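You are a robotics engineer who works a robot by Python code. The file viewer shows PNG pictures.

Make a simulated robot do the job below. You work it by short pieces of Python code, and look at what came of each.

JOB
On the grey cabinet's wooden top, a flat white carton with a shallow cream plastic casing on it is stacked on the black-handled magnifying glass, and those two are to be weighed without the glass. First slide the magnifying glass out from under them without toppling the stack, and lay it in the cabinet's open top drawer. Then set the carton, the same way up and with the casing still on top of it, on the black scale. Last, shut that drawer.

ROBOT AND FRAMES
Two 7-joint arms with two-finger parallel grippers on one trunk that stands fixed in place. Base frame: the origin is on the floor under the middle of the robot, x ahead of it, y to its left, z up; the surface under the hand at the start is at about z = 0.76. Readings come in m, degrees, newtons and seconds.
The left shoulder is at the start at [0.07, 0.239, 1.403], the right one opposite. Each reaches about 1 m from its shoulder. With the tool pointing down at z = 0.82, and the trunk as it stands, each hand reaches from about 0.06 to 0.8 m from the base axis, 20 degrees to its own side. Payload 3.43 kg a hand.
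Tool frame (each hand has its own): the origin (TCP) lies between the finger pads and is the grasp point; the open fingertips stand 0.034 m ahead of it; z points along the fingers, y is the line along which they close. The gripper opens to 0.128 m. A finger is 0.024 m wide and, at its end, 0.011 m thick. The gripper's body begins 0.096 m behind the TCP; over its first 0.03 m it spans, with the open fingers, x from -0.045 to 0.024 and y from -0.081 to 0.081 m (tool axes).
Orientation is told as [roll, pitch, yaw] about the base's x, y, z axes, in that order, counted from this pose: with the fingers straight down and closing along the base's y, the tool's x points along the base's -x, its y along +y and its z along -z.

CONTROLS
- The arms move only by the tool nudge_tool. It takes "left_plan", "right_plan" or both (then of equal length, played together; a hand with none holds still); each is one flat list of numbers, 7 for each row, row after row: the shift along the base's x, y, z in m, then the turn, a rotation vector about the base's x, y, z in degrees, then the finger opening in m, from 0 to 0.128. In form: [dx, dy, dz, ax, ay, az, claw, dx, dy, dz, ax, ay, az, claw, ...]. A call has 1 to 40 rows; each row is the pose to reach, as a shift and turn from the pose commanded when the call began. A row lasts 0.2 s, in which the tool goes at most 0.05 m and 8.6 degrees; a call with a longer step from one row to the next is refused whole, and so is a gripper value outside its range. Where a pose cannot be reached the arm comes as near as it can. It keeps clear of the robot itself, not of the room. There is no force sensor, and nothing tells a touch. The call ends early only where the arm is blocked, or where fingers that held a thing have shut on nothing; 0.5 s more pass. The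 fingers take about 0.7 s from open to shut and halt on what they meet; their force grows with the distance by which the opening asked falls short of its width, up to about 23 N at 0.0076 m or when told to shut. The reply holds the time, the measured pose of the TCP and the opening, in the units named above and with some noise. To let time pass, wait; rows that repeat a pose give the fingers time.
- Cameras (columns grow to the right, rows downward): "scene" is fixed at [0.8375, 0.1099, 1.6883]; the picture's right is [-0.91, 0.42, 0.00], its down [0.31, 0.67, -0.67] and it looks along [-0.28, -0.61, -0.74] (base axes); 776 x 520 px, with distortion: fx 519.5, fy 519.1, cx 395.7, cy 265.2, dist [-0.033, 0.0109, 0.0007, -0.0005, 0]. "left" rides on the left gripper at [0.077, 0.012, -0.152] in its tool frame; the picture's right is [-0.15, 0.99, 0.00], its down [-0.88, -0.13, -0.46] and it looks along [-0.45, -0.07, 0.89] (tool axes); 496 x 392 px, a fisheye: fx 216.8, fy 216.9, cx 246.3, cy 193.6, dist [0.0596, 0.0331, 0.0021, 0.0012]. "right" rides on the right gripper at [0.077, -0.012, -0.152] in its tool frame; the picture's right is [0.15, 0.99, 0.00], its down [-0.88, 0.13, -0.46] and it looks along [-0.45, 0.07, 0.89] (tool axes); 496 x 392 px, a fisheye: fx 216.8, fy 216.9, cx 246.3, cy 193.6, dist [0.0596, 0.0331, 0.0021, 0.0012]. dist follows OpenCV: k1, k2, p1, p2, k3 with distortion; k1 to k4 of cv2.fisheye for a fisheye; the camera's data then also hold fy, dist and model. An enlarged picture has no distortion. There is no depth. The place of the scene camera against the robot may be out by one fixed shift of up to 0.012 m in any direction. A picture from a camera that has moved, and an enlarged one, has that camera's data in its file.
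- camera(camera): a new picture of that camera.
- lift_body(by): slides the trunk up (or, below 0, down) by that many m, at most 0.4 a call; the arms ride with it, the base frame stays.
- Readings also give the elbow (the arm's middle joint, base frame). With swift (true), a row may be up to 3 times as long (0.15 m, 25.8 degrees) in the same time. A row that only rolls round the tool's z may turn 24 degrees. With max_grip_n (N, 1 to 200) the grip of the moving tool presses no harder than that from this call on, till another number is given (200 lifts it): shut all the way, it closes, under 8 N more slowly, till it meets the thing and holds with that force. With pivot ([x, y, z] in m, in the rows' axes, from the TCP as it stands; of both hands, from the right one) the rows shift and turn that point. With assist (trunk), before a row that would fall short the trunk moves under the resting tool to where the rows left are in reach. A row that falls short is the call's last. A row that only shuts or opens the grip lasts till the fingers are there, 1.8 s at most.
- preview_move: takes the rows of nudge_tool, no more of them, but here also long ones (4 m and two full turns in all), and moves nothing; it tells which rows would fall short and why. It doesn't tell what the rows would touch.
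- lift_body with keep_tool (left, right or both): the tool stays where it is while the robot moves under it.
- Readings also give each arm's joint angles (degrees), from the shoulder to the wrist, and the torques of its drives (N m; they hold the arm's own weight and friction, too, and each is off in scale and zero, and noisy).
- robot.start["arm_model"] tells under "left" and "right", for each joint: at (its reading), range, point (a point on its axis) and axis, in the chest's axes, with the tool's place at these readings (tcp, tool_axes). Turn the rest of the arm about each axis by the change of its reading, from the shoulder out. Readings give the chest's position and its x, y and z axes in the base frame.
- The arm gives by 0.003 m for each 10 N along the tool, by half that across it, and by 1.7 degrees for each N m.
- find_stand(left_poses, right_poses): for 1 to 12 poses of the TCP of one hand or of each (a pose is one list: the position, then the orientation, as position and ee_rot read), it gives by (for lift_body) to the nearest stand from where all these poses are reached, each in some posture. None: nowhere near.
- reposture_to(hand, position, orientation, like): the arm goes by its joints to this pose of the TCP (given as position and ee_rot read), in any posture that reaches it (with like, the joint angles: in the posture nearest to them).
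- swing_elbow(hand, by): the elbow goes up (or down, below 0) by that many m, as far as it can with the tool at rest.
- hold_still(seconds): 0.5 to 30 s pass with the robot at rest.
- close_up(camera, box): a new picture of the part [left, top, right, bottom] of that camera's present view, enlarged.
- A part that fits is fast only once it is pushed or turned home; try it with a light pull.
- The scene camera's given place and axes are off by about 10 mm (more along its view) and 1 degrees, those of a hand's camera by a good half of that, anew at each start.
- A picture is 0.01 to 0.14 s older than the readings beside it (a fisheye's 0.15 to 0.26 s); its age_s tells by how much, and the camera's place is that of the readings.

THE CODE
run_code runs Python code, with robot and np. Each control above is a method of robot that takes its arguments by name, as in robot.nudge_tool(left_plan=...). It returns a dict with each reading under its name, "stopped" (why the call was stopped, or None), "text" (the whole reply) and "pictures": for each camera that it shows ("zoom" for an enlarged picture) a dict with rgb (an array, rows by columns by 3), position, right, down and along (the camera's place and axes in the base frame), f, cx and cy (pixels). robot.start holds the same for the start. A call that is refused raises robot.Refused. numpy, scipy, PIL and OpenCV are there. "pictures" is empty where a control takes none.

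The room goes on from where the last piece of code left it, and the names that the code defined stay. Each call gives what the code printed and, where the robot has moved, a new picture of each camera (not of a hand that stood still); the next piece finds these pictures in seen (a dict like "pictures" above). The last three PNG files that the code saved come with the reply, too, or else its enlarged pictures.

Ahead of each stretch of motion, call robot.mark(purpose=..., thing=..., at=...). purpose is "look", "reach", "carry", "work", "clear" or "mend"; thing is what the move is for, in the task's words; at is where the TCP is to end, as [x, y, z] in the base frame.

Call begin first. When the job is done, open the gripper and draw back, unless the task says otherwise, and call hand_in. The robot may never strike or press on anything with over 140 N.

Request:
begin()

```text
The code runs in /workdir/runs/start0.
clock: 0.0
left_position: [0.6351, -0.019, 1.1437]
left_ee_rot: [0.1, 0.0, 0.1]
left_opening: 0.1277
left_joint angles: [92.1, 11.3, -96.6, 83.7, -87.4, 84.0, -107.8]
left_joint torques: [20.74, -0.32, 11.18, -0.26, 0.0, 0.26, 0.21]
left_elbow: [0.4973, 0.2929, 1.4137]
right_position: [0.3736, -0.4736, 1.1904]
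right_ee_rot: [0.0, 0.1, 0.1]
right_opening: 0.128
right_joint angles: [-3.8, 84.0, 13.2, 132.4, -88.3, 100.9, -138.4]
right_joint torques: [7.35, 21.89, 8.22, -0.64, -0.08, -0.07, 0.11]
right_elbow: [0.099, -0.6675, 1.3626]
trunk travel left (down, up): [-0.883, 0.057]
chest position: [0.0052, -0.0021, 1.4024]
chest axes: [[1.0, 0.0002, -0.0035], [-0.0002, 1.0, 0.002], [0.0035, -0.002, 1.0]]
at 0 s; pictures: scene, right, left
```

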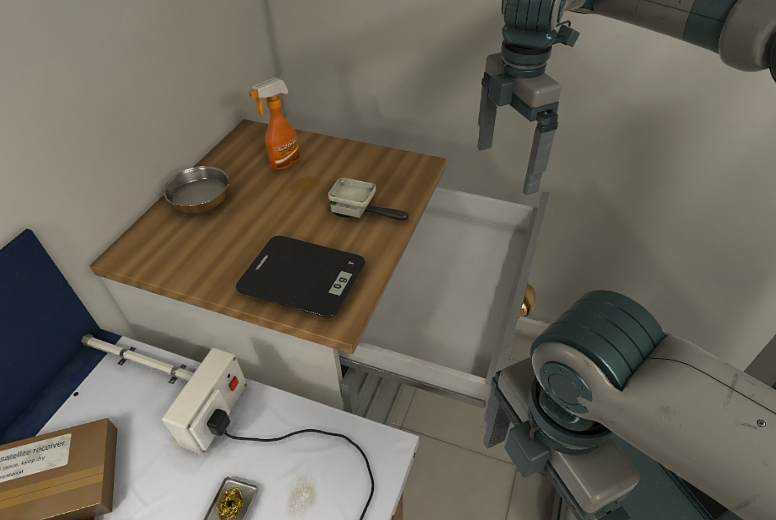

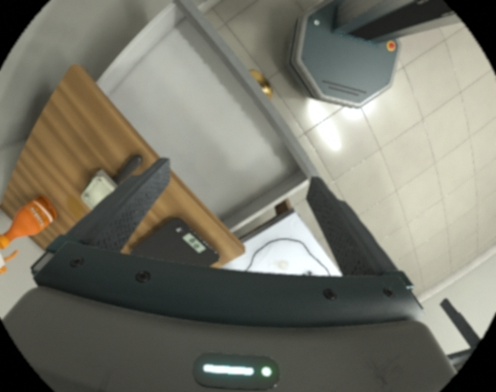

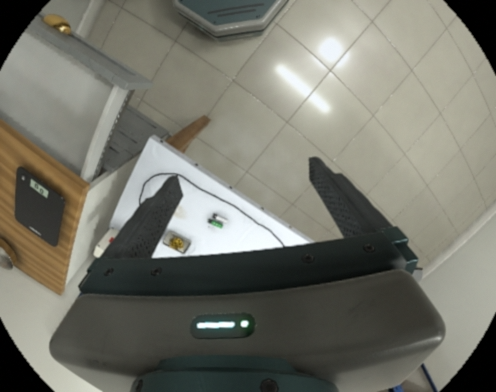

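```python
import cv2, pprint
from PIL import Image
st=robot.start
for k,v in st.items():
    if k not in('pictures','text'): print(k, v)
for k,p in st['pictures'].items():
    print(k,{a:b for a,b in p.items() if a!='rgb'})
z1=robot.close_up(camera='scene',box=[310,160,430,240])
print({a:b for a,b in z1['pictures']['zoom'].items() if a!='rgb'}, z1['pictures']['zoom']['rgb'].shape)
z2=robot.close_up(camera='right',box=[60,130,170,225])
z3=robot.close_up(camera='scene',box=[320,140,620,460])
```

```text
stopped None
clock 0.0
left_position [0.6351, -0.019, 1.1437]
left_ee_rot [0.1, 0.0, 0.1]
left_opening 0.1277
left_joint angles [92.1, 11.3, -96.6, 83.7, -87.4, 84.0, -107.8]
left_joint torques [20.74, -0.32, 11.18, -0.26, 0.0, 0.26, 0.21]
left_elbow [0.4973, 0.2929, 1.4137]
right_position [0.3736, -0.4736, 1.1904]
right_ee_rot [0.0, 0.1, 0.1]
right_opening 0.128
right_joint angles [-3.8, 84.0, 13.2, 132.4, -88.3, 100.9, -138.4]
right_joint torques [7.35, 21.89, 8.22, -0.64, -0.08, -0.07, 0.11]
right_elbow [0.099, -0.6675, 1.3626]
trunk travel left (down, up) [-0.883, 0.057]
chest position [0.0052, -0.0021, 1.4024]
chest axes [[1.0, 0.0002, -0.0035], [-0.0002, 1.0, 0.002], [0.0035, -0.002, 1.0]]
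arm_model {'left': {'at': [92.09, 11.34, -96.58, 83.66, -87.4, 84.0, -107.85], 'range': [[-66.0, 170.0], [-23.0, 147.0], [-147.0, 147.0], [2.0, 144.0], [-164.0, 164.0], [-115.0, 115.0], [-172.0, 172.0]], 'point': [[0.0651, 0.166, 0.0003], [0.0651, 0.2422, 0.0001], [0.191, 0.2675, 0.0051], [0.4913, 0.2947, 0.0133], [0.5554, 0.2026, 0.0042], [0.6256, -0.014, -0.0187], [0.626, -0.0142, -0.0737]], 'axis': [[0.0, -1.0, 0.002], [-0.0399, 0.002, 0.9992], [-0.9797, -0.1968, -0.0388], [0.0171, 0.1105, -0.9937], [-0.3067, 0.9465, 0.0999], [0.9514, 0.3078, 0.005], [-0.0062, 0.0029, 1.0]], 'slides': [False, False, False, False, False, False, False], 'tcp': [0.6271, -0.0147, -0.2547], 'tool_axes': [[-1.0, -0.0014, -0.0062], [-0.0014, 1.0, -0.0029], [0.0062, -0.0029, -1.0]]}, 'right': {'at': [-3.83, 84.02, 13.21, 132.36, -88.28, 100.86, -138.39], 'range': [[-66.0, 170.0], [-23.0, 147.0], [-147.0, 147.0], [2.0, 144.0], [-164.0, 164.0], [-115.0, 115.0], [-172.0, 172.0]], 'point': [[0.0651, -0.1605, 0.0009], [0.0651, -0.2367, 0.0011], [0.0643, -0.3645, -0.0121], [0.0945, -0.6636, -0.0372], [0.1949, -0.6178, -0.0155], [0.3627, -0.4683, 0.0282], [0.363, -0.4685, -0.0268]], 'axis': [[0.0, -1.0, 0.002], [-0.998, 0.0001, 0.0633], [-0.0066, -0.9948, -0.102], [-0.1668, -0.0995, 0.981], [0.733, 0.653, 0.1908], [-0.6642, 0.7475, -0.0065], [0.0061, -0.0032, -1.0]], 'slides': [False, False, False, False, False, False, False], 'tcp': [0.3641, -0.4691, -0.2078], 'tool_axes': [[-1.0, -0.0002, -0.0061], [-0.0002, 1.0, -0.0032], [0.0061, -0.0032, -1.0]]}}
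scene {'position': array([0.8375, 0.1099, 1.6883]), 'right': array([-0.9094,  0.4159,  0.    ]), 'down': array([ 0.3074,  0.6723, -0.6734]), 'along': array([-0.2801, -0.6124, -0.7392]), 'f': 519.5, 'cx': 395.7, 'cy': 265.2, 'fy': 519.1, 'dist': array([-0.033 ,  0.0109,  0.0007, -0.0005,  0.    ]), 'model': 'radial', 'age_s': 0.133}
right {'position': array([ 0.2949, -0.4853,  1.3442]), 'right': array([-0.1473,  0.9891,  0.0016]), 'down': array([0.8814, 0.1306, 0.454 ]), 'along': array([ 0.4489,  0.0683, -0.891 ]), 'f': 216.8, 'cx': 246.3, 'cy': 193.6, 'fy': 216.9, 'dist': array([0.0596, 0.0331, 0.0021, 0.0012]), 'model': 'fisheye', 'age_s': 0.172}
left {'position': array([ 0.5582, -0.0083,  1.2954]), 'right': array([1.463e-01, 9.893e-01, 5.000e-04]), 'down': array([ 0.8808, -0.1306,  0.4552]), 'along': array([ 0.4503, -0.0661, -0.8904]), 'f': 216.8, 'cx': 246.3, 'cy': 193.6, 'fy': 216.9, 'dist': array([0.0596, 0.0331, 0.0021, 0.0012]), 'model': 'fisheye', 'age_s': 0.244}
{'position': array([0.8375, 0.1099, 1.6883]), 'right': array([-0.9094,  0.4159,  0.    ]), 'down': array([ 0.3074,  0.6723, -0.6734]), 'along': array([-0.2801, -0.6124, -0.7392]), 'f': 3352.6, 'cx': 554.2, 'cy': 681.7, 'age_s': 0.133} (519, 776, 3)
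at 0 s; pictures: 002_zoom.png, 003_zoom.png, 004_zoom.png
```

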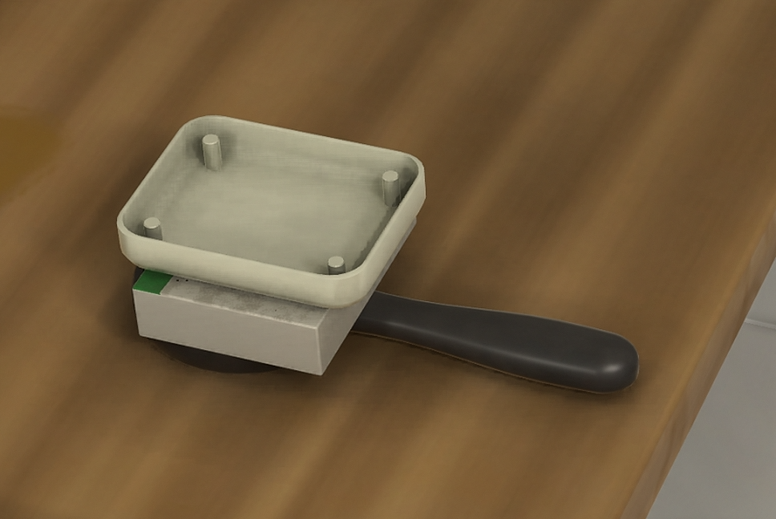

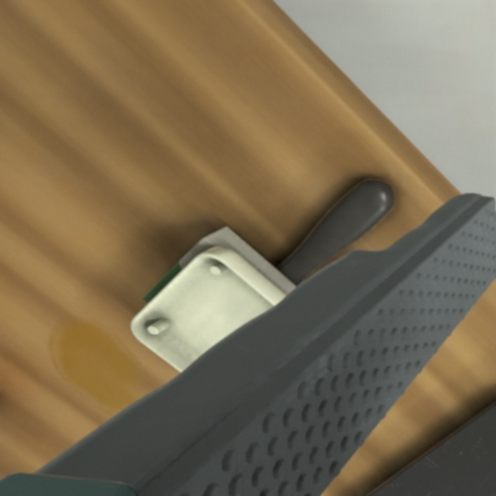

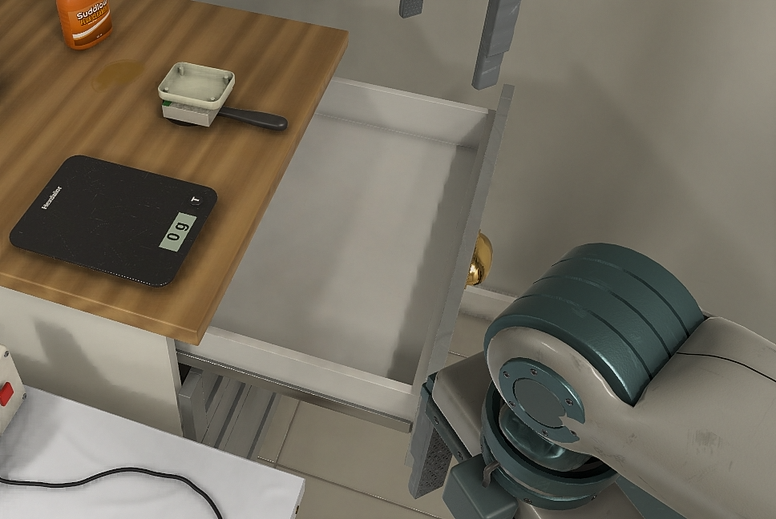

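```python
def ray(p,u,v):
    m=p.get('model')
    fx=p['f']; fy=p.get('fy',fx)
    K=np.array([[fx,0,p['cx']],[0,fy,p['cy']],[0,0,1.]])
    pt=np.array([[[u,v]]],float)
    if m=='fisheye': n=cv2.fisheye.undistortPoints(pt,K,np.array(p['dist'],float))[0,0]
    elif m=='radial': n=cv2.undistortPoints(pt,K,np.array(p['dist'],float))[0,0]
    else: n=np.array([(u-p['cx'])/fx,(v-p['cy'])/fy])
    d=n[0]*np.array(p['right'])+n[1]*np.array(p['down'])+np.array(p['along'])
    return np.array(p['position'],float), d/np.linalg.norm(d)
def proj(p,X):
    X=np.atleast_2d(np.array(X,float))-p['position']
    c=np.stack([X@p['right'],X@p['down'],X@p['along']],1)
    m=p.get('model'); fx=p['f']; fy=p.get('fy',fx)
    K=np.array([[fx,0,p['cx']],[0,fy,p['cy']],[0,0,1.]])
    if m=='fisheye': return cv2.fisheye.projectPoints(c[None],np.zeros(3),np.zeros(3),K,np.array(p['dist'],float))[0][0]
    d=np.array(p['dist'],float) if m=='radial' else np.zeros(5)
    return cv2.projectPoints(c,np.zeros(3),np.zeros(3),K,d)[0][:,0]
def tri(*obs):
    A=np.zeros((3,3));b=np.zeros(3);rs=[]
    for p,u,v in obs:
        o,d=ray(p,u,v);M=np.eye(3)-np.outer(d,d);A+=M;b+=M@o;rs.append((o,M))
    X=np.linalg.solve(A,b)
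    return X.round(4),[round(float(np.linalg.norm(M@(X-o))),4) for o,M in rs]
def onz(p,u,v,z):
    o,d=ray(p,u,v);return (o+d*(z-o[2])/d[2]).round(4)
def zoom(cam,box):
    return robot.close_up(camera=cam,box=box)['pictures']['zoom']
S0=st['pictures']['scene'];R0=st['pictures']['right'];L0=st['pictures']['left']
Z1=z1['pictures']['zoom'];Z2=z2['pictures']['zoom'];Z3=z3['pictures']['zoom']
print('corner FL',tri((S0,354,346),(R0,244,248),(L0,87,183)))
print('corner FR',tri((S0,446,159),(R0,72,66)))
print('corner BL',tri((S0,91,266),(L0,59,294)))
print('knob',tri((S0,528,298),(R0,263,84),(L0,58,22)))
print('post1',tri((Z1,211,139),(Z2,154,329)))
print('post2',tri((Z1,390,175),(Z2,215,269)))
ZR1=zoom('right',[120,160,330,300])
ZL1=zoom('left',[0,0,200,200])
ZR2=zoom('right',[60,0,320,200])
```

```text
corner FL (array([ 0.6879, -0.4222,  0.8774]), [0.0112, 0.0137, 0.0042])
corner FR (array([ 0.2586, -0.8656,  0.8841]), [0.018, 0.018])
corner BL (array([ 1.1144, -0.8471,  0.8788]), [0.0153, 0.0153])
knob (array([ 0.2695, -0.4402,  0.7761]), [0.0115, 0.007, 0.0047])
post1 (array([ 0.5557, -0.8212,  0.9412]), [0.0167, 0.0167])
post2 (array([ 0.5062, -0.7751,  0.9406]), [0.0161, 0.0161])
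at 0 s; pictures: 005_zoom.png, 006_zoom.png, 007_zoom.png
```

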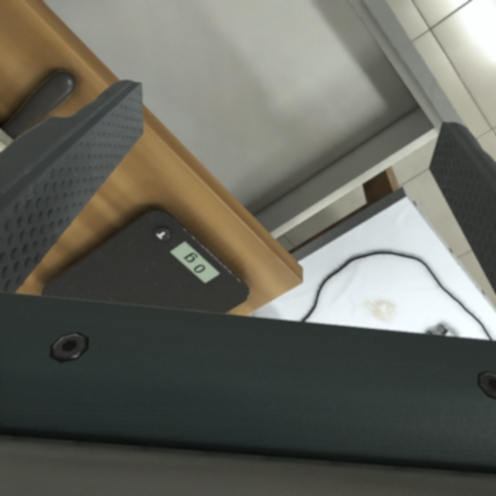

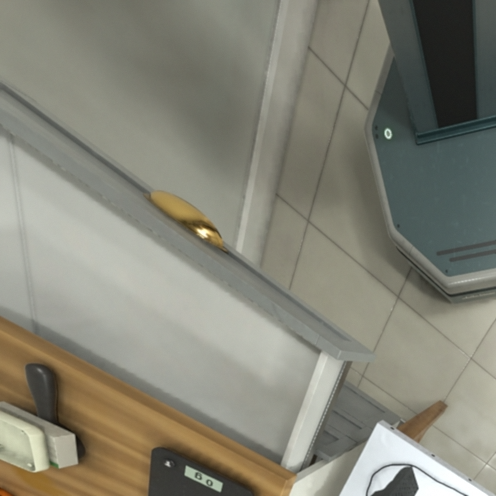

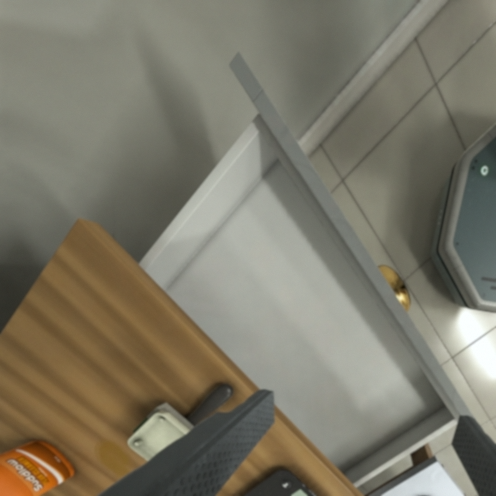

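```python
print(proj(L0,[0.53,-0.78,0.92]))
u,v=proj(L0,[0.51,-0.76,0.92])[0]
ZL2=zoom('left',[0,95,50,145])
ZS2=zoom('scene',[460,90,580,210])
ZS3=zoom('scene',[440,340,620,520])
```

```text
[[-27.61890943 159.71302998]]
at 0 s; pictures: 008_zoom.png, 009_zoom.png, 010_zoom.png
```

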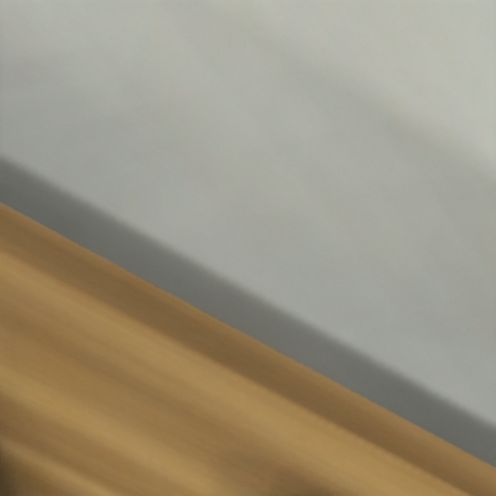

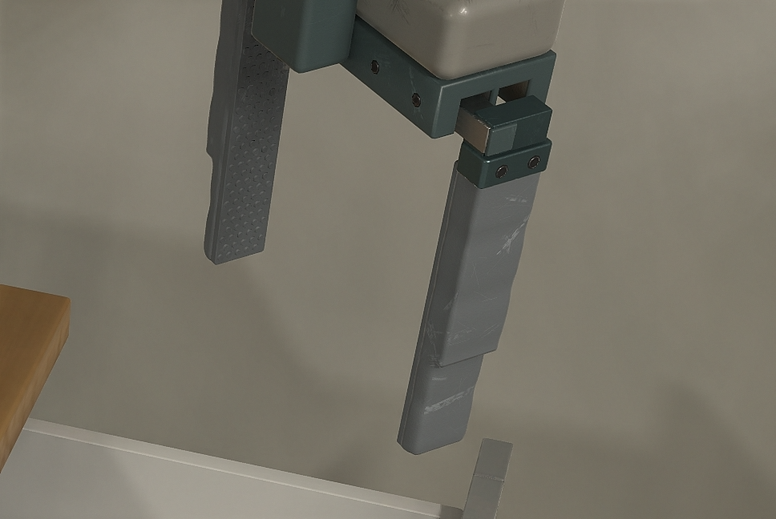

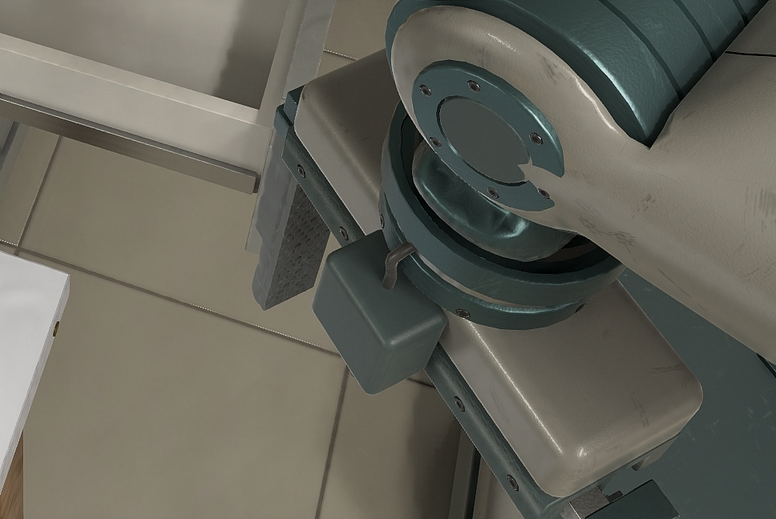

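```python
print(proj(ZS2,[[0.3856,-0.5376,1.1564],[0.3616,-0.5376,1.1564],[0.3856,-0.4096,1.1564]]), ZS2['f'])
print(proj(ZS3,[[0.6471,-0.0828,1.1097],[0.6231,-0.0828,1.1097]]),ZS3['f'])
print(proj(ZR1,[[0.3856,-0.5376,1.1564],[0.3616,-0.5376,1.1564],[0.3856,-0.4096,1.1564],[0.3616,-0.4096,1.1564]]),ZR1['f'])
ZL3=zoom('left',[0,110,70,260])
ZS4=zoom('scene',[220,220,400,360])
ZL4=zoom('left',[130,100,350,260])
print(proj(ZL4,[[0.6471,-0.0828,1.1097],[0.6231,-0.0828,1.1097],[0.6471,0.0448,1.1097],[0.6231,0.0448,1.1097]]),ZL4['f'])
```

```text
[[196.43060195 232.19829259]
 [246.41177438 218.2699332 ]
 [369.53877923 411.1803604 ]] 2219.4
[[231.62748547 283.29678088]
 [282.21303206 259.83346635]] 1474.5
[[162.5446797  131.208204  ]
 [162.7506104   81.22990375]
 [432.13014476 167.11711279]
 [446.67405556 121.2081241 ]] 444.2
[[139.5587034  287.78076843]
 [125.21731313 242.47855696]
 [403.99313301 252.48465227]
 [403.97608569 203.1861046 ]] 431.2
at 0 s; pictures: 011_zoom.png, 012_zoom.png, 013_zoom.png
```

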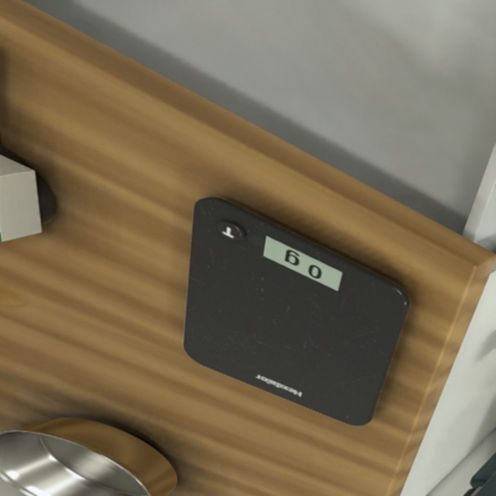

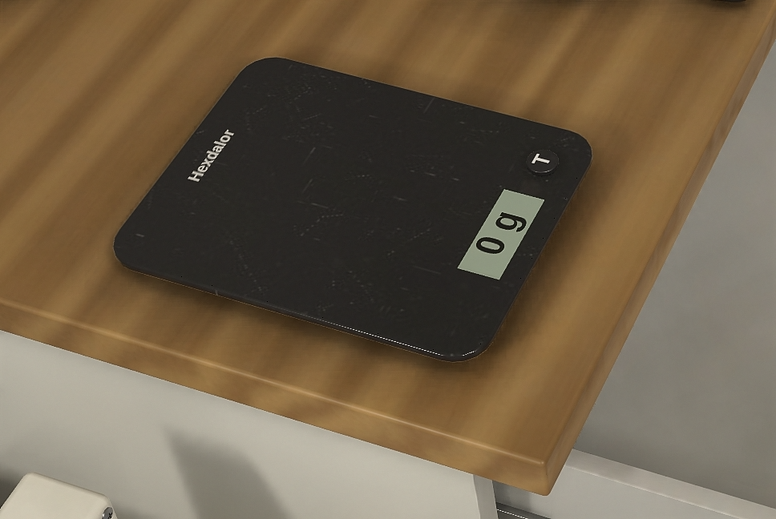

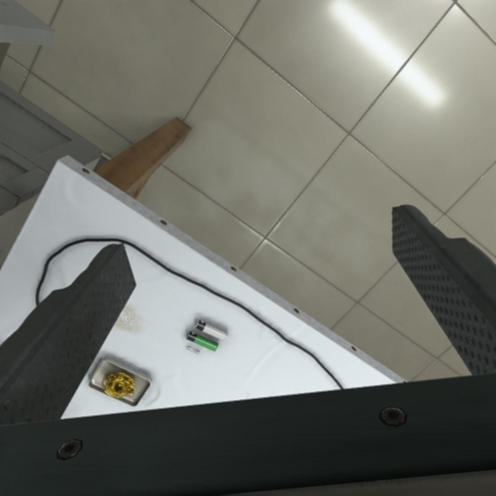

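```python
from scipy.spatial.transform import Rotation as Rot
from scipy.optimize import least_squares
for p in (S0,Z1,Z3,ZS2,ZS3,ZS4): p['cam']='scene'; p['base']=S0
for p in (R0,Z2,ZR1,ZR2): p['cam']='right'; p['base']=R0
for p in (L0,ZL1,ZL2,ZL3,ZL4): p['cam']='left'; p['base']=L0
def axes(p): return np.stack([p['right'],p['down'],p['along']],1)
def corr(p,C=None):
    C=CAL if C is None else C
    c=C[p['cam']]; B=axes(p['base'])
    R=Rot.from_rotvec(B@c[3:]).as_matrix()
    q=dict(p); q['position']=np.array(p['position'])+B@c[:3]
    for k in('right','down','along'): q[k]=R@np.array(p[k])
    return q
known=[(ZS2,216,264,[0.3856,-0.5376,1.1564]),(ZS2,263,250,[0.3616,-0.5376,1.1564]),(ZS2,397,441,[0.3856,-0.4096,1.1564]),
(ZS3,266,309,[0.6471,-0.0828,1.1097]),(ZS3,312,288,[0.6231,-0.0828,1.1097]),
(ZR1,143,132,[0.3856,-0.5376,1.1564]),(ZR1,142,83,[0.3616,-0.5376,1.1564]),(ZR1,430,170,[0.3856,-0.4096,1.1564]),(ZR1,443,123,[0.3616,-0.4096,1.1564]),
(ZL4,136,284,[0.6471,-0.0828,1.1097]),(ZL4,123,243,[0.6231,-0.0828,1.1097]),(ZL4,393,252,[0.6471,0.0448,1.1097]),(ZL4,392,208,[0.6231,0.0448,1.1097])]
tracks={
'dA':[(ZS4,503,189),(ZL3,263,256),(ZR1,170,251)],
'dB':[(ZS4,544,199),(ZL3,267,236),(ZR1,184,241)],
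'dC':[(ZS4,499,280),(ZL3,342,272),(ZR1,220,272)],
'dD':[(ZS4,458,268),(ZL3,338,291),(ZR1,205,283)],
'FL':[(ZS4,545,461),(ZL3,476,266),(ZR1,302,281)],
'wt':[(ZS3,69,274),(ZL4,57,160),(ZR1,407,196)],
'df1':[(ZS2,483,438),(ZR2,230,65)],
'df2':[(ZS2,512,443),(ZR2,238,52)],
'FR':[(ZS2,69,298),(ZR2,78,220)],
'p1':[(Z1,211,139),(Z2,154,329)],
'p2':[(Z1,390,175),(Z2,215,269)],
}
def bundle(known,tracks):
    names=list(tracks)
    X0=np.concatenate([tri(*tracks[n])[0] for n in names])
    def un(x): return {'scene':x[:6],'right':x[6:12],'left':x[12:18]}
    def res(x):
        C=un(x);r=[]
        cache={}
        def cp(p):
            if id(p) not in cache: cache[id(p)]=corr(p,C)
            return cache[id(p)]
        for p,u,v,X in known:
            d=np.linalg.norm(np.array(X)-p['position'])
            s=np.hypot(1.2,p['f']*0.001/d)
            r+=list((proj(cp(p),X)[0]-[u,v])/s)
        for i,n in enumerate(names):
            X=x[18+3*i:21+3*i]
            for p,u,v in tracks[n]:
                s=np.hypot(1.0,p['f']*0.0008)
                r+=list((proj(cp(p),X)[0]-[u,v])/s)
        for k,(sp,sa) in {'scene':(0.012,1),'right':(0.006,0.6),'left':(0.006,0.6)}.items():
            r+=list(C[k][:3]/sp)+list(C[k][3:]/np.radians(sa))
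        return np.array(r)
    s=least_squares(res,np.concatenate([np.zeros(18),X0]),x_scale=0.01)
    return un(s.x),{n:s.x[18+3*i:21+3*i].round(4) for i,n in enumerate(names)},s
CAL,P,s=bundle(known,tracks)
np.set_printoptions(suppress=True,precision=4,linewidth=150)
for k,c in CAL.items(): print(k,c[:3],np.degrees(c[3:]))
pprint.pprint(P); print(s.fun.round(1))
```

```text
scene [-0.0062  0.0031  0.0055] [ 1.1521 -0.2601  0.6384]
right [ 0.0055 -0.0007  0.01  ] [ 0.2484 -0.2071  0.5271]
left [ 0.0036  0.     -0.0072] [-0.1169 -0.0301 -0.4184]
{'FL': array([ 0.6931, -0.4261,  0.8963]),
 'FR': array([ 0.2609, -0.8608,  0.8998]),
 'dA': array([ 0.6507, -0.5896,  0.9165]),
 'dB': array([ 0.6338, -0.5733,  0.9157]),
 'dC': array([ 0.6755, -0.5299,  0.9161]),
 'dD': array([ 0.6929, -0.5461,  0.9171]),
 'df1': array([ 0.0865, -0.6726,  0.867 ]),
 'df2': array([ 0.075, -0.662,  0.867]),
 'p1': array([ 0.5547, -0.8255,  0.9464]),
 'p2': array([ 0.5055, -0.7773,  0.9476]),
 'wt': array([ 0.6293, -0.2748,  0.7589])}
[ 0.2  0.1  1.2 -0.1 -0.8 -0.4 -1.   0.8  0.9 -0.6  0.5  1.2  0.3 -0.3 -0.8 -0.  -0.1 -0.6  0.4  0.7  0.  -0.5 -0.3  0.6  0.  -0.9  0.3 -0.3  0.3
  0.1 -0.2  0.1 -0.2  0.3 -0.2  0.1  0.2 -0.3  0.4 -0.3  0.4  0.  -0.4  0.3 -0.2 -0.1 -0.1  0.2  0.4 -0.5 -0.5  0.9 -0.9 -0.3  0.3 -0.1 -0.2 -0.6
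  0.8 -0.3 -0.1  0.2  0.3  0.  -0.2  0.2 -0.5 -0.1  0.4 -0.3 -0.4 -0.4  0.5 -0.3  0.2  0.4 -0.2  0.1  0.2  0.3 -0.2  0.1 -0.5  0.3  0.5  1.2 -0.3
  0.6  0.9 -0.1  1.7  0.4 -0.3  0.9  0.6  0.  -1.2 -0.2 -0.1 -0.7]
at 0 s; pictures: none, as the robot has not moved
```

```python
def T(*obs): return tri(*[(corr(p),u,v) for p,u,v in obs])
def OZ(p,u,v,z): return onz(corr(p),u,v,z)
ea=(P['FL']-P['FR']);ea[2]=0;W=np.linalg.norm(ea);ea/=W
en=np.array([ea[1],-ea[0],0]); ez=np.array([0,0,1.])
O=(P['FL']+P['FR'])/2;O[2]=0
print(W,ea,en,O, O@en,O@ea)
def toC(X): X=np.array(X)-O; return np.array([X@en,X@ea,X[2]]).round(4)
def toB(c): return O+c[0]*en+c[1]*ea+c[2]*ez
print('handle end',toC(T((Z1,612,362),(Z2,372,198),(ZL1,38,374))[0]),T((Z1,612,362),(Z2,372,198),(ZL1,38,374))[1])
for n,o in {'ctop near':[(Z1,318,326),(ZL3,36,172)],'cbot near':[(Z1,321,375),(ZL3,36,172)],'cbot far':[(Z1,140,335),(ZL3,42,231)],'ctop far':[(Z1,133,290),(ZL3,2,240)]}.items():
    X,r=T(*o);print(n,toC(X),r)
for k in P: print(k,toC(P[k]))
print('shoulders',toC([0.07,0.239,1.403]),toC([0.07,-0.239,1.403]))
print('hands',toC(st['left_position']),toC(st['right_position']))
ZL5=zoom('left',[0,110,10,210]);ZL5['cam']='left';ZL5['base']=L0
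ZR3=zoom('right',[75,150,140,215]);ZR3['cam']='right';ZR3['base']=R0
ZR4=zoom('right',[225,45,305,125]);ZR4['cam']='right';ZR4['base']=R0
```

```text
0.6129934175829297 [0.7051 0.7091 0.    ] [ 0.7091 -0.7051  0.    ] [ 0.477  -0.6434  0.    ] 0.791935078053795 -0.11998222638345037
handle end [ 0.0252 -0.0478  0.9106] [0.003, 0.0014, 0.0029]
ctop near [ 0.128 -0.025  0.906] [0.0075, 0.0075]
cbot near [ 0.1139 -0.004   0.9133] [0.0002, 0.0002]
cbot far [ 0.1845 -0.0073  0.9095] [0.0004, 0.0004]
ctop far [ 0.1847 -0.0072  0.9304] [0.0007, 0.0007]
dA [0.0852 0.1607 0.9165]
dB [0.0617 0.1603 0.9157]
dC [0.0607 0.2205 0.9161]
dD [0.0845 0.2213 0.9171]
FL [0.     0.3065 0.8963]
wt [-0.1519  0.3688  0.7589]
df1 [-0.2564 -0.296   0.867 ]
df2 [-0.272  -0.2966  0.867 ]
FR [ 0.     -0.3065  0.8998]
p1 [ 0.1835 -0.0743  0.9464]
p2 [ 0.1146 -0.0748  0.9476]
shoulders [-0.9108  0.3388  1.403 ] [-0.5738 -0.0001  1.403 ]
hands [-0.3282  0.5543  1.1437] [-0.1931  0.0475  1.1904]
at 0 s; pictures: 014_zoom.png, 015_zoom.png, 016_zoom.png
```

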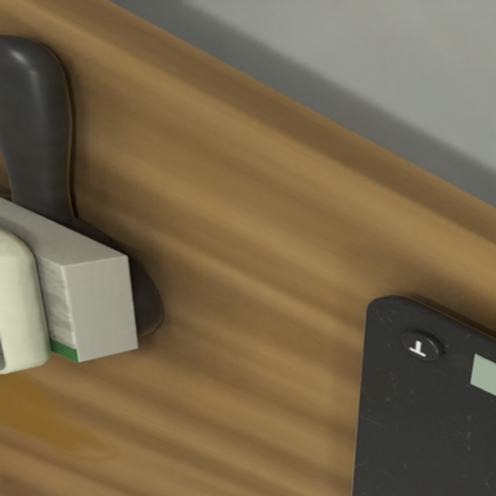

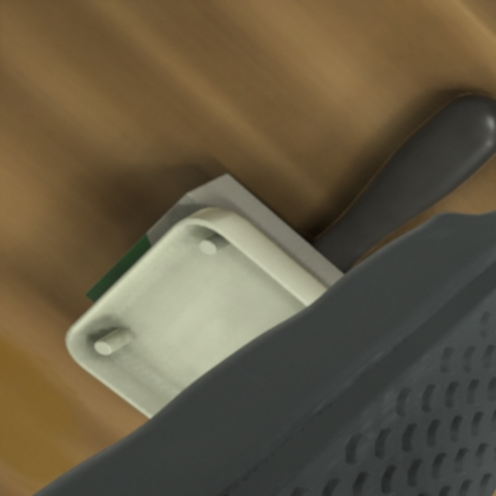

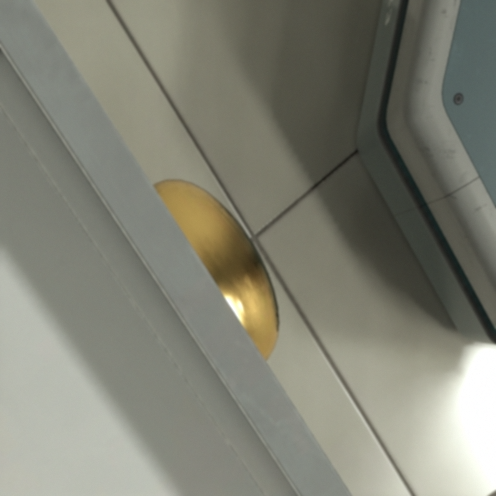

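```python
for n,o in {'ctop near':[(Z1,318,326),(ZL5,64,265)],'cbot near':[(Z1,321,375),(ZL5,128,256)],'cbot far':[(Z1,140,335),(ZL5,137,347)],'ctop far':[(Z1,133,290),(ZL5,79,361)]}.items():
    X,r=T(*o);print(n,toC(X),r)
print('far front top',toC(OZ(ZR3,188,193,0.932)),'bot',toC(OZ(ZR3,228,174,0.911)),'back top',toC(OZ(ZR3,86,295,0.932)))
print('scene far front top',toC(OZ(Z1,417,216,0.932)))
print('rim')
for uv in [(215,116),(405,153),(424,175),(362,270),(335,281),(135,236),(118,215),(180,130)]:
    print(uv,toC(OZ(Z1,*uv,0.949)))
for uv in [(68,335),(185,217),(215,221),(305,305),(75,360),(150,416)]:
    print('R',uv,toC(OZ(ZR3,*uv,0.949)))
print('lens')
for uv in [(155,345),(190,365),(235,373),(278,369)]:
    print(uv,toC(OZ(Z1,*uv,0.899)))
print(toC(OZ(Z1,134,275,0.909)))
print('handle')
for uv in [(380,292),(355,330),(450,305),(440,352),(530,315),(520,376),(600,329),(590,391),(639,362)]:
    print(uv,toC(OZ(Z1,*uv,0.906)))
for uv in [(313,240),(345,270),(365,190),(385,237),(420,127),(450,190),(460,97)]:
    print('R',uv,toC(OZ(ZR3,*uv,0.906)))
def zoom(cam,box,base=None):
    p=robot.close_up(camera=cam,box=box)['pictures']['zoom'];p['cam']=cam
    p['base']=S0 if cam=='scene' else (base if base is not None else robot.camera(camera=cam)['pictures'][cam])
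    return p
ZS5=zoom('scene',[320,170,400,225])
ZS6=zoom('scene',[360,195,420,235])
ZR5=zoom('right',[110,145,150,185],R0)
```

```text
ctop near [ 0.1154 -0.0076  0.9321] [0.0003, 0.0003]
cbot near [ 0.1146 -0.0058  0.9119] [0.0001, 0.0001]
cbot far [ 0.1839 -0.0064  0.9106] [0.0005, 0.0005]
ctop far [ 0.1841 -0.006   0.9314] [0.0006, 0.0006]
far front top [ 0.1162 -0.094   0.932 ] bot [ 0.1157 -0.0936  0.911 ] back top [ 0.1844 -0.0936  0.932 ]
scene far front top [ 0.1053 -0.075   0.932 ]
rim
(215, 116) [ 0.1865 -0.0846  0.949 ]
(405, 153) [ 0.1139 -0.0871  0.949 ]
(424, 175) [ 0.103  -0.0776  0.949 ]
(362, 270) [ 0.1038 -0.022   0.949 ]
(335, 281) [ 0.1104 -0.0136  0.949 ]
(135, 236) [ 0.185  -0.0132  0.949 ]
(118, 215) [ 0.1954 -0.0217  0.949 ]
(180, 130) [ 0.195 -0.073  0.949]
R (68, 335) [ 0.1871 -0.0848  0.949 ]
R (185, 217) [ 0.11   -0.0858  0.949 ]
R (215, 221) [ 0.1028 -0.0784  0.949 ]
R (305, 305) [ 0.1057 -0.0385  0.949 ]
R (75, 360) [ 0.1949 -0.0773  0.949 ]
R (150, 416) [ 0.1946 -0.0459  0.949 ]
lens
(155, 345) [ 0.1832 -0.0144  0.899 ]
(190, 365) [ 0.167  -0.0086  0.899 ]
(235, 373) [ 0.1502 -0.0099  0.899 ]
(278, 369) [ 0.1367 -0.0169  0.899 ]
[ 0.2007 -0.0367  0.909 ]
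handle
(380, 292) [ 0.115  -0.0603  0.906 ]
(355, 330) [ 0.1155 -0.038   0.906 ]
(450, 305) [ 0.0886 -0.0619  0.906 ]
(440, 352) [ 0.0827 -0.0369  0.906 ]
(530, 315) [ 0.0597 -0.0661  0.906 ]
(520, 376) [ 0.0516 -0.0342  0.906 ]
(600, 329) [ 0.0336 -0.0672  0.906 ]
(590, 391) [ 0.026  -0.0349  0.906 ]
(639, 362) [ 0.0149 -0.0549  0.906 ]
R (313, 240) [ 0.1173 -0.0574  0.906 ]
R (345, 270) [ 0.1181 -0.0415  0.906 ]
R (365, 190) [ 0.083 -0.058  0.906]
R (385, 237) [ 0.0933 -0.0408  0.906 ]
R (420, 127) [ 0.045  -0.0613  0.906 ]
R (450, 190) [ 0.0565 -0.0378  0.906 ]
R (460, 97) [ 0.0233 -0.0595  0.906 ]
at 0 s; pictures: 017_zoom.png, 018_zoom.png, 019_zoom.png
```

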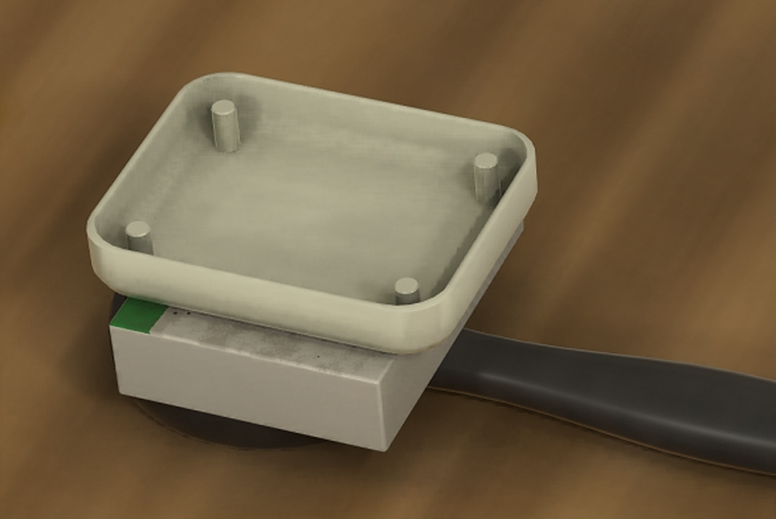

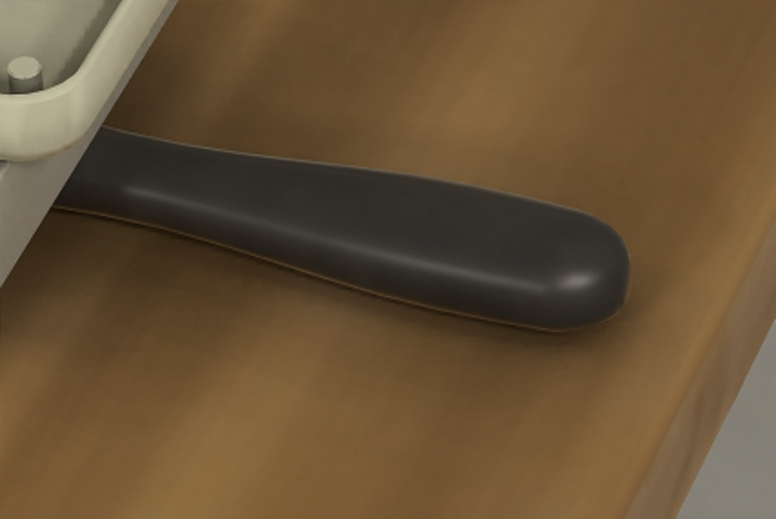

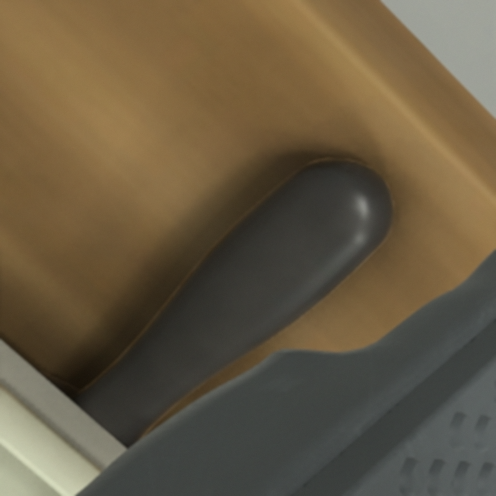

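```python
RT0=np.diag([-1.,1,-1])
def R_of(rpy): return Rot.from_euler('xyz',rpy,degrees=True).as_matrix()@RT0
def rpy_of(R): return Rot.from_matrix(R@RT0.T).as_euler('xyz',degrees=True)
def head(psi): psi=np.radians(psi); return np.cos(psi)*en+np.sin(psi)*ea
def Rtool(psi,th,camup=True):
    h=head(psi);t=np.radians(th)
    z=np.cos(t)*h-np.sin(t)*ez; x=np.sin(t)*h+np.cos(t)*ez
    if not camup: x=-x
    return np.stack([x,np.cross(z,x),z],1)
def pose(p,R): return [float(v) for v in list(p)+list(rpy_of(R))]
for psi,th in [(-20,12),(-12,12)]:
  for nt in (0.02,0.03,0.035,0.04,0.045):
    R=Rtool(psi,th); p=toB([nt,-0.05,0.912])-0.034*R[:,2]
    r=robot.find_stand(left_poses=[pose(p,R)])
    print(psi,th,nt,r['text'][:200].replace('\n',' | '))
print('drawer floor corner far front',toC(T((Z3,458,146),(ZR2,279,162))[0]),T((Z3,458,146),(ZR2,279,162))[1])
print('drawer side top far front',toC(T((Z3,490,110),(ZR2,258,117))[0]),T((Z3,490,110),(ZR2,258,117))[1])
print('drawer side top near front',toC(T((Z3,412,387),(ZR1,420,110),(ZL1,322,352))[0]),T((Z3,412,387),(ZR1,420,110),(ZL1,322,352))[1])
for uv in [(322,146),(418,35)]: print('wall foot',toC(OZ(ZR2,*uv,0)))
for uv in [(262,265),(318,10)]: print('wall foot',toC(OZ(ZL1,*uv,0)))
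for z in (0.70,0.72,0.74,0.76):
    print(z,toC(OZ(Z3,458,146,z)),toC(OZ(Z3,320,113,z)),toC(OZ(ZR2,279,162,z)),toC(OZ(ZR2,168,290,z)),toC(OZ(ZL1,35,330,z)))
```

```text
-20 12 0.02 by: None
-20 12 0.03 by: None
-20 12 0.035 by: None
-20 12 0.04 by: None
-20 12 0.045 by: None
-12 12 0.02 by: None
-12 12 0.03 by: None
-12 12 0.035 by: None
-12 12 0.04 by: None
-12 12 0.045 by: None
drawer floor corner far front [-0.2256 -0.2447  0.7683] [0.0153, 0.0153]
drawer side top far front [-0.2484 -0.2635  0.8371] [0.0027, 0.0027]
drawer side top near front [-0.2384  0.2398  0.8072] [0.0049, 0.0022, 0.0064]
wall foot [-0.3903 -0.5044  0.    ]
wall foot [-0.8003 -0.5115  0.    ]
wall foot [-0.1353 -0.5084  0.    ]
wall foot [-0.8763 -0.5086  0.    ]
0.7 [-0.206 -0.32   0.7  ] [ 0.0451 -0.325   0.7   ] [-0.2406 -0.2747  0.7   ] [ 0.0803 -0.2752  0.7   ] [ 0.1425 -0.3404  0.7   ]
0.72 [-0.2073 -0.2974  0.72  ] [ 0.0386 -0.3024  0.72  ] [-0.2407 -0.2664  0.72  ] [ 0.07   -0.2669  0.72  ] [ 0.1246 -0.3122  0.72  ]
0.74 [-0.2086 -0.2748  0.74  ] [ 0.0323 -0.2796  0.74  ] [-0.2408 -0.2581  0.74  ] [ 0.0599 -0.2585  0.74  ] [ 0.1067 -0.284   0.74  ]
0.76 [-0.2099 -0.2522  0.76  ] [ 0.0259 -0.2569  0.76  ] [-0.2408 -0.2497  0.76  ] [ 0.0497 -0.2501  0.76  ] [ 0.0889 -0.2558  0.76  ]
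at 0 s; pictures: scene
```

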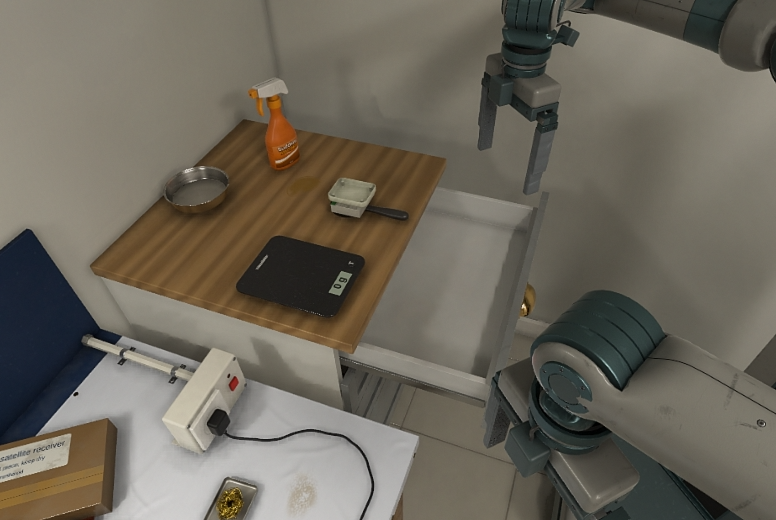

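```python
from scipy.interpolate import PchipInterpolator
YN=np.degrees(np.arctan2(en[1],en[0])); print('yaw for closing along a',YN)
cmd={'p':np.array(st['right_position'],float),'R':R_of([0,0,0]),'g':0.128}
def rows_from(ps,Rs,gs):
    out=[]
    for p,R,g in zip(ps,Rs,gs):
        out+=list(np.array(p)-cmd['p'])+list(Rot.from_matrix(R@cmd['R'].T).as_rotvec(degrees=True))+[float(np.clip(g,0,0.128))]
    return [float(v) for v in out]
def path(wps,step=0.04,turn=8.0,minrows=2):
    # wps: list of (pos,R,opening); smooth path with gentle start and end
    ps=[cmd['p']]+[np.array(w[0],float) for w in wps]
    rv=[np.zeros(3)]+[Rot.from_matrix(w[1]@cmd['R'].T).as_rotvec(degrees=True) for w in wps]
    gs=[cmd['g']]+[w[2] for w in wps]
    Y=np.c_[np.array(ps),np.array(rv),gs]
    d=np.diff(Y,axis=0)
    c=np.maximum.reduce([np.linalg.norm(d[:,:3],axis=1)/step,np.linalg.norm(d[:,3:6],axis=1)/turn,np.abs(d[:,6])/0.03,np.full(len(d),1e-3)])
    t=np.r_[0,np.cumsum(c)];f=PchipInterpolator(t,Y)
    n=max(minrows,int(np.ceil(t[-1])))
    while True:
        w=np.ones(n)
        if n>=3: w[0]=w[-1]=0.45
        if n>=7: w[1]=w[-2]=0.8
        Q=f(np.r_[0,np.cumsum(w)]/w.sum()*t[-1]);dq=np.diff(Q,axis=0)
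        if np.linalg.norm(dq[:,:3],axis=1).max()<=min(step*1.15,0.049) and np.linalg.norm(dq[:,3:6],axis=1).max()<=8.5: break
        n+=1
    Q=Q[1:]
    return Q[:,:3],[Rot.from_rotvec(q,degrees=True).as_matrix()@cmd['R'] for q in Q[:,3:6]],Q[:,6]
def report(r):
    print('t',r['clock'],'stopped',r['stopped'],'| TCP C',toC(r['right_position']),'cmd',toC(cmd['p']),'rot',r['right_ee_rot'],'open',r['right_opening'])
    print('  q',r['right_joint angles'],'tau',r['right_joint torques'],'elbow C',toC(r['right_elbow']),'chest z',r['chest position'][2])
def run(P_,**kw):
    ps,Rs,gs=P_
    r=robot.nudge_tool(right_plan=rows_from(ps,Rs,gs),**kw)
    cmd.update(p=np.array(ps[-1]),R=Rs[-1],g=float(gs[-1]))
    report(r)
    if r['stopped']: print(r['text'])
    return r
def prev(P_):
    r=robot.preview_move(right_plan=rows_from(*P_));print(len(P_[0]),r['text'])
RD=R_of([0,0,YN-90]);RG=R_of([0,0,YN])
prev(path([(toB([0.075,-0.05,1.04]),RD,0.02),(toB([0.075,-0.05,0.95]),RD,0.02)]))
prev(path([(toB([0.15,-0.05,1.04]),RG,0.12),(toB([0.19,-0.05,0.935]),RG,0.12),(toB([0.17,0.19,0.98]),RG,0.12)]))
prev(path([(toB([-0.13,0.0,0.78]),RG,0.12)]))
for a in (-0.05,0.1,0.2):
    R=Rtool(-40,5);print(a,robot.find_stand(left_poses=[pose(toB([-0.03,a,0.92]),R)])['text'])
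```

```text
yaw for closing along a -44.83476865647737
34 right hand would fall short: row 33, 34 (row 33: joint 1 at its end (1 is at the shoulder); short by 0.025 m and 0.0 degrees; another posture of the arm reaches the last pose; with assist the robot looks for a place from which the rows are in reach)
25 right hand would fall short: row 13, 14, 15, 16, 17, 18, 19, 20, 21, 22, 23, 24, 25 (row 13: joint 1, 7 at its end (1 is at the shoulder); short by 0.025 m and 0.0 degrees; the last pose is in reach with the trunk moved by -0.1 m; with assist the robot looks for a place from which the rows are in reach)
11 every row is in reach
-0.05 by: None
0.1 by: None
0.2 by: -0.4
at 0 s; pictures: scene
```

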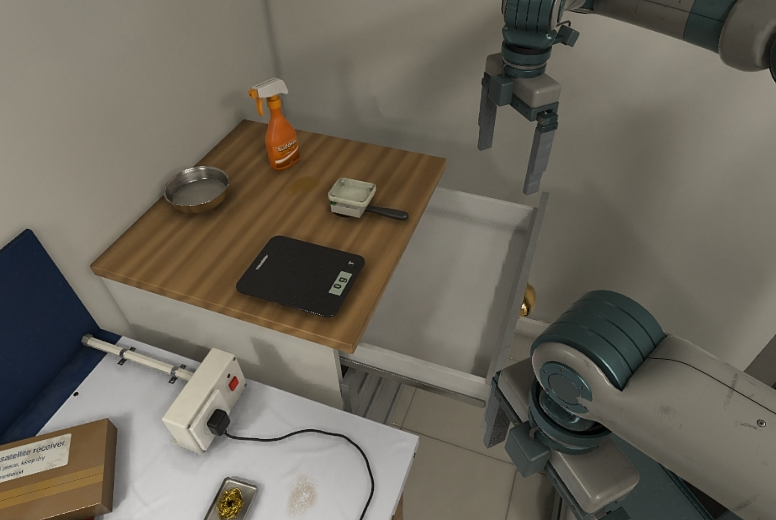

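```python
AM=st['arm_model']
CH=np.array(st['chest position']);CA=np.array(st['chest axes']).T
def fk(q,hand='right',ch=None):
    m=AM[hand];R=np.eye(3);t=np.zeros(3);pts=[]
    ch=CH if ch is None else ch
    for i in range(7):
        p=np.array(m['point'][i]);a=np.array(m['axis'][i]);a=a/np.linalg.norm(a)
        pts.append(ch+CA@(R@p+t))
        Ri=Rot.from_rotvec(a*np.radians(q[i]-m['at'][i])).as_matrix()
        t=t+R@(p-Ri@p);R=R@Ri
    return ch+CA@(R@np.array(m['tcp'])+t),CA@R@np.array(m['tool_axes']).T,pts
def ik(p,R,q0,elz=None,hand='right'):
    rg=np.array(AM[hand]['range'])
    def f(q):
        a,B,pts=fk(q,hand)
        r=list((a-p)*100)+list(Rot.from_matrix(B@R.T).as_rotvec()*30)+list((q-np.array(q0))*1e-3)
        if elz is not None: r.append((pts[3][2]-elz)*5)
        return r
    s=least_squares(f,np.clip(q0,rg[:,0]+1,rg[:,1]-1),bounds=(rg[:,0],rg[:,1]))
    a,B,pts=fk(s.x,hand)
    return s.x.round(1),round(np.linalg.norm(a-p),4),toC(pts[3])
for nm,p,R in [('hoverD',toB([0.075,-0.05,1.04]),RD),('D',toB([0.075,-0.05,0.95]),RD),('grip',toB([0.03,-0.05,0.935]),RG),('drawer',toB([-0.13,0,0.79]),RG),('carton',toB([0.17,-0.05,0.935]),Rtool(0,70,False)),('scale',toB([0.15,0.19,0.955]),Rtool(0,70,False))]:
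    for elz in (1.2,1.3): print(nm,ik(p,R,[60,60,-40,60,-90,90,-90],elz))
for nm,w in {'dip':[(toB([-0.19,0.04,1.10]),R_of([0,0,-35]),0.1),(toB([0.075,-0.05,1.04]),RD,0.02)],
 'dip2':[(toB([-0.17,0.04,1.05]),R_of([0,0,-45]),0.1),(toB([0.075,-0.05,1.03]),RD,0.02)],
 'side':[(toB([-0.12,0.08,1.08]),R_of([0,0,-45]),0.1),(toB([0.075,-0.05,1.04]),RD,0.02)]}.items():
    print(nm);prev(path(w+[(toB([0.075,-0.05,0.95]),RD,0.02)]))
```

```text
hoverD (array([  23.6,   56.4,    5.8,   71. , -131.4,  106.5,  -65. ]), np.float64(0.0), array([-0.2332, -0.1671,  1.2011]))
hoverD (array([  32.8,   73.3,  -32.1,   71. , -103.8,   87.2,  -54.9]), np.float64(0.0), array([-0.2177, -0.2174,  1.3005]))
D (array([  21.2,   58.2,   -7.7,   63.7, -123.5,   90.5,  -63.4]), np.float64(0.0), array([-0.2382, -0.1765,  1.2009]))
D (array([ 43.4,  72.3, -60.1,  63.7, -95.2,  70.8, -56.4]), np.float64(0.0), array([-0.2069, -0.1982,  1.2995]))
grip (array([   9.7,   61. ,   -5.6,   75.1, -118.9,   87.6, -145.5]), np.float64(0.0), array([-0.2626, -0.2167,  1.201 ]))
grip (array([  30.6,   75.6,  -51. ,   75.1,  -97.6,   68.2, -139. ]), np.float64(0.0), array([-0.2256, -0.2297,  1.3002]))
drawer (array([   1.5,   64.3,  -34.7,   92. , -120.9,   61.6, -116.7]), np.float64(0.0), array([-0.2844, -0.2448,  1.2007]))
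drawer (array([  54.5,   71.2, -109.6,   92. , -110.2,   38.4, -102.4]), np.float64(0.0), array([-0.2027, -0.1888,  1.297 ]))
carton (array([  26.1,   57.1,  -14.4,   55.4, -131.1,   67.1, -154.6]), np.float64(0.0), array([-0.2283, -0.1571,  1.2015]))
carton (array([  52.8,   69.2,  -76.8,   55.4, -100.9,   47.9, -143.6]), np.float64(0.0), array([-0.1932, -0.1699,  1.2988]))
scale (array([  46.9,   43.6,  -36. ,   56. , -139.9,   74.6, -135.1]), np.float64(0.0), array([-0.1948, -0.0197,  1.2012]))
scale (array([  69.3,   51.3,  -90.6,   56. , -109.6,   57. , -121.8]), np.float64(0.0), array([-0.1579, -0.0287,  1.2988]))
dip
26 every row is in reach
dip2
26 every row is in reach
side
26 right hand would fall short: row 25, 26 (row 25: joint 1 at its end (1 is at the shoulder); short by 0.02 m and 0.0 degrees; another posture of the arm reaches the last pose; with assist the robot looks for a place from which the rows are in reach)
at 0 s; pictures: scene
```

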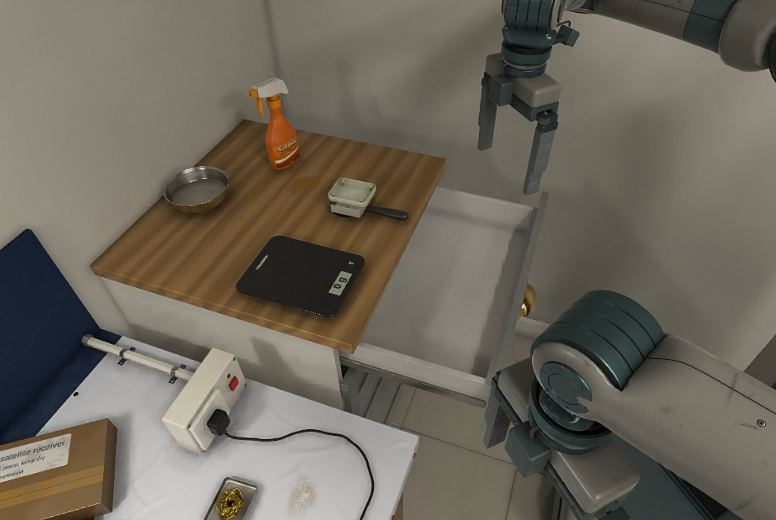

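```python
p1=toB([0.03,-0.04,1.065]);R1=R_of([0,0,-60])
like=ik(p1,R1,[40,60,-20,70,-110,90,-120],1.25);print(like)
robot.mark(purpose='reach',thing='black-handled magnifying glass',at=[float(v) for v in toB([0.075,-0.05,0.95])])
r=robot.reposture_to(hand='right',position=[float(v) for v in p1],orientation=[0,0,-60],like=[float(v) for v in like[0]])
cmd.update(p=p1,R=R1);report(r)
def snap(cam='right'):
    p=robot.camera(camera=cam)['pictures'][cam];p['cam']=cam;p['base']=S0 if cam=='scene' else p
    return p
def zat(base,c,half):
    u,v=proj(corr(base),toB(c))[0]
    hv=half*(0.67 if base['cam']=='scene' else 1)
    return zoom(base['cam'],[int(u-half),int(v-hv),int(u+half),int(v+hv)],base)
RA=snap()
ZA1=zat(RA,[0.11,-0.05,0.915],70)
ZA2=zat(RA,[0.06,-0.05,0.91],40)
ZA3=zat(RA,[0.145,-0.05,0.925],40)
```

```text
(array([  13.6,   67.4,   -0.6,   84.4, -113.6,  100.9, -125. ]), np.float64(0.0), array([-0.2448, -0.2303,  1.2503]))
t 3.1 stopped None | TCP C [ 0.0293 -0.0398  1.0653] cmd [ 0.03  -0.04   1.065] rot [0.1, 0.0, -59.9] open 0.128
  q [11.8, 68.4, 0.1, 86.0, -112.4, 100.1, -124.1] tau [9.37, 26.11, 9.17, 3.42, -0.03, 0.0, 0.1] elbow C [-0.2455 -0.2394  1.2547] chest z 1.4039
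at 3 s; pictures: scene, right, 044_zoom.png, 045_zoom.png, 046_zoom.png
```

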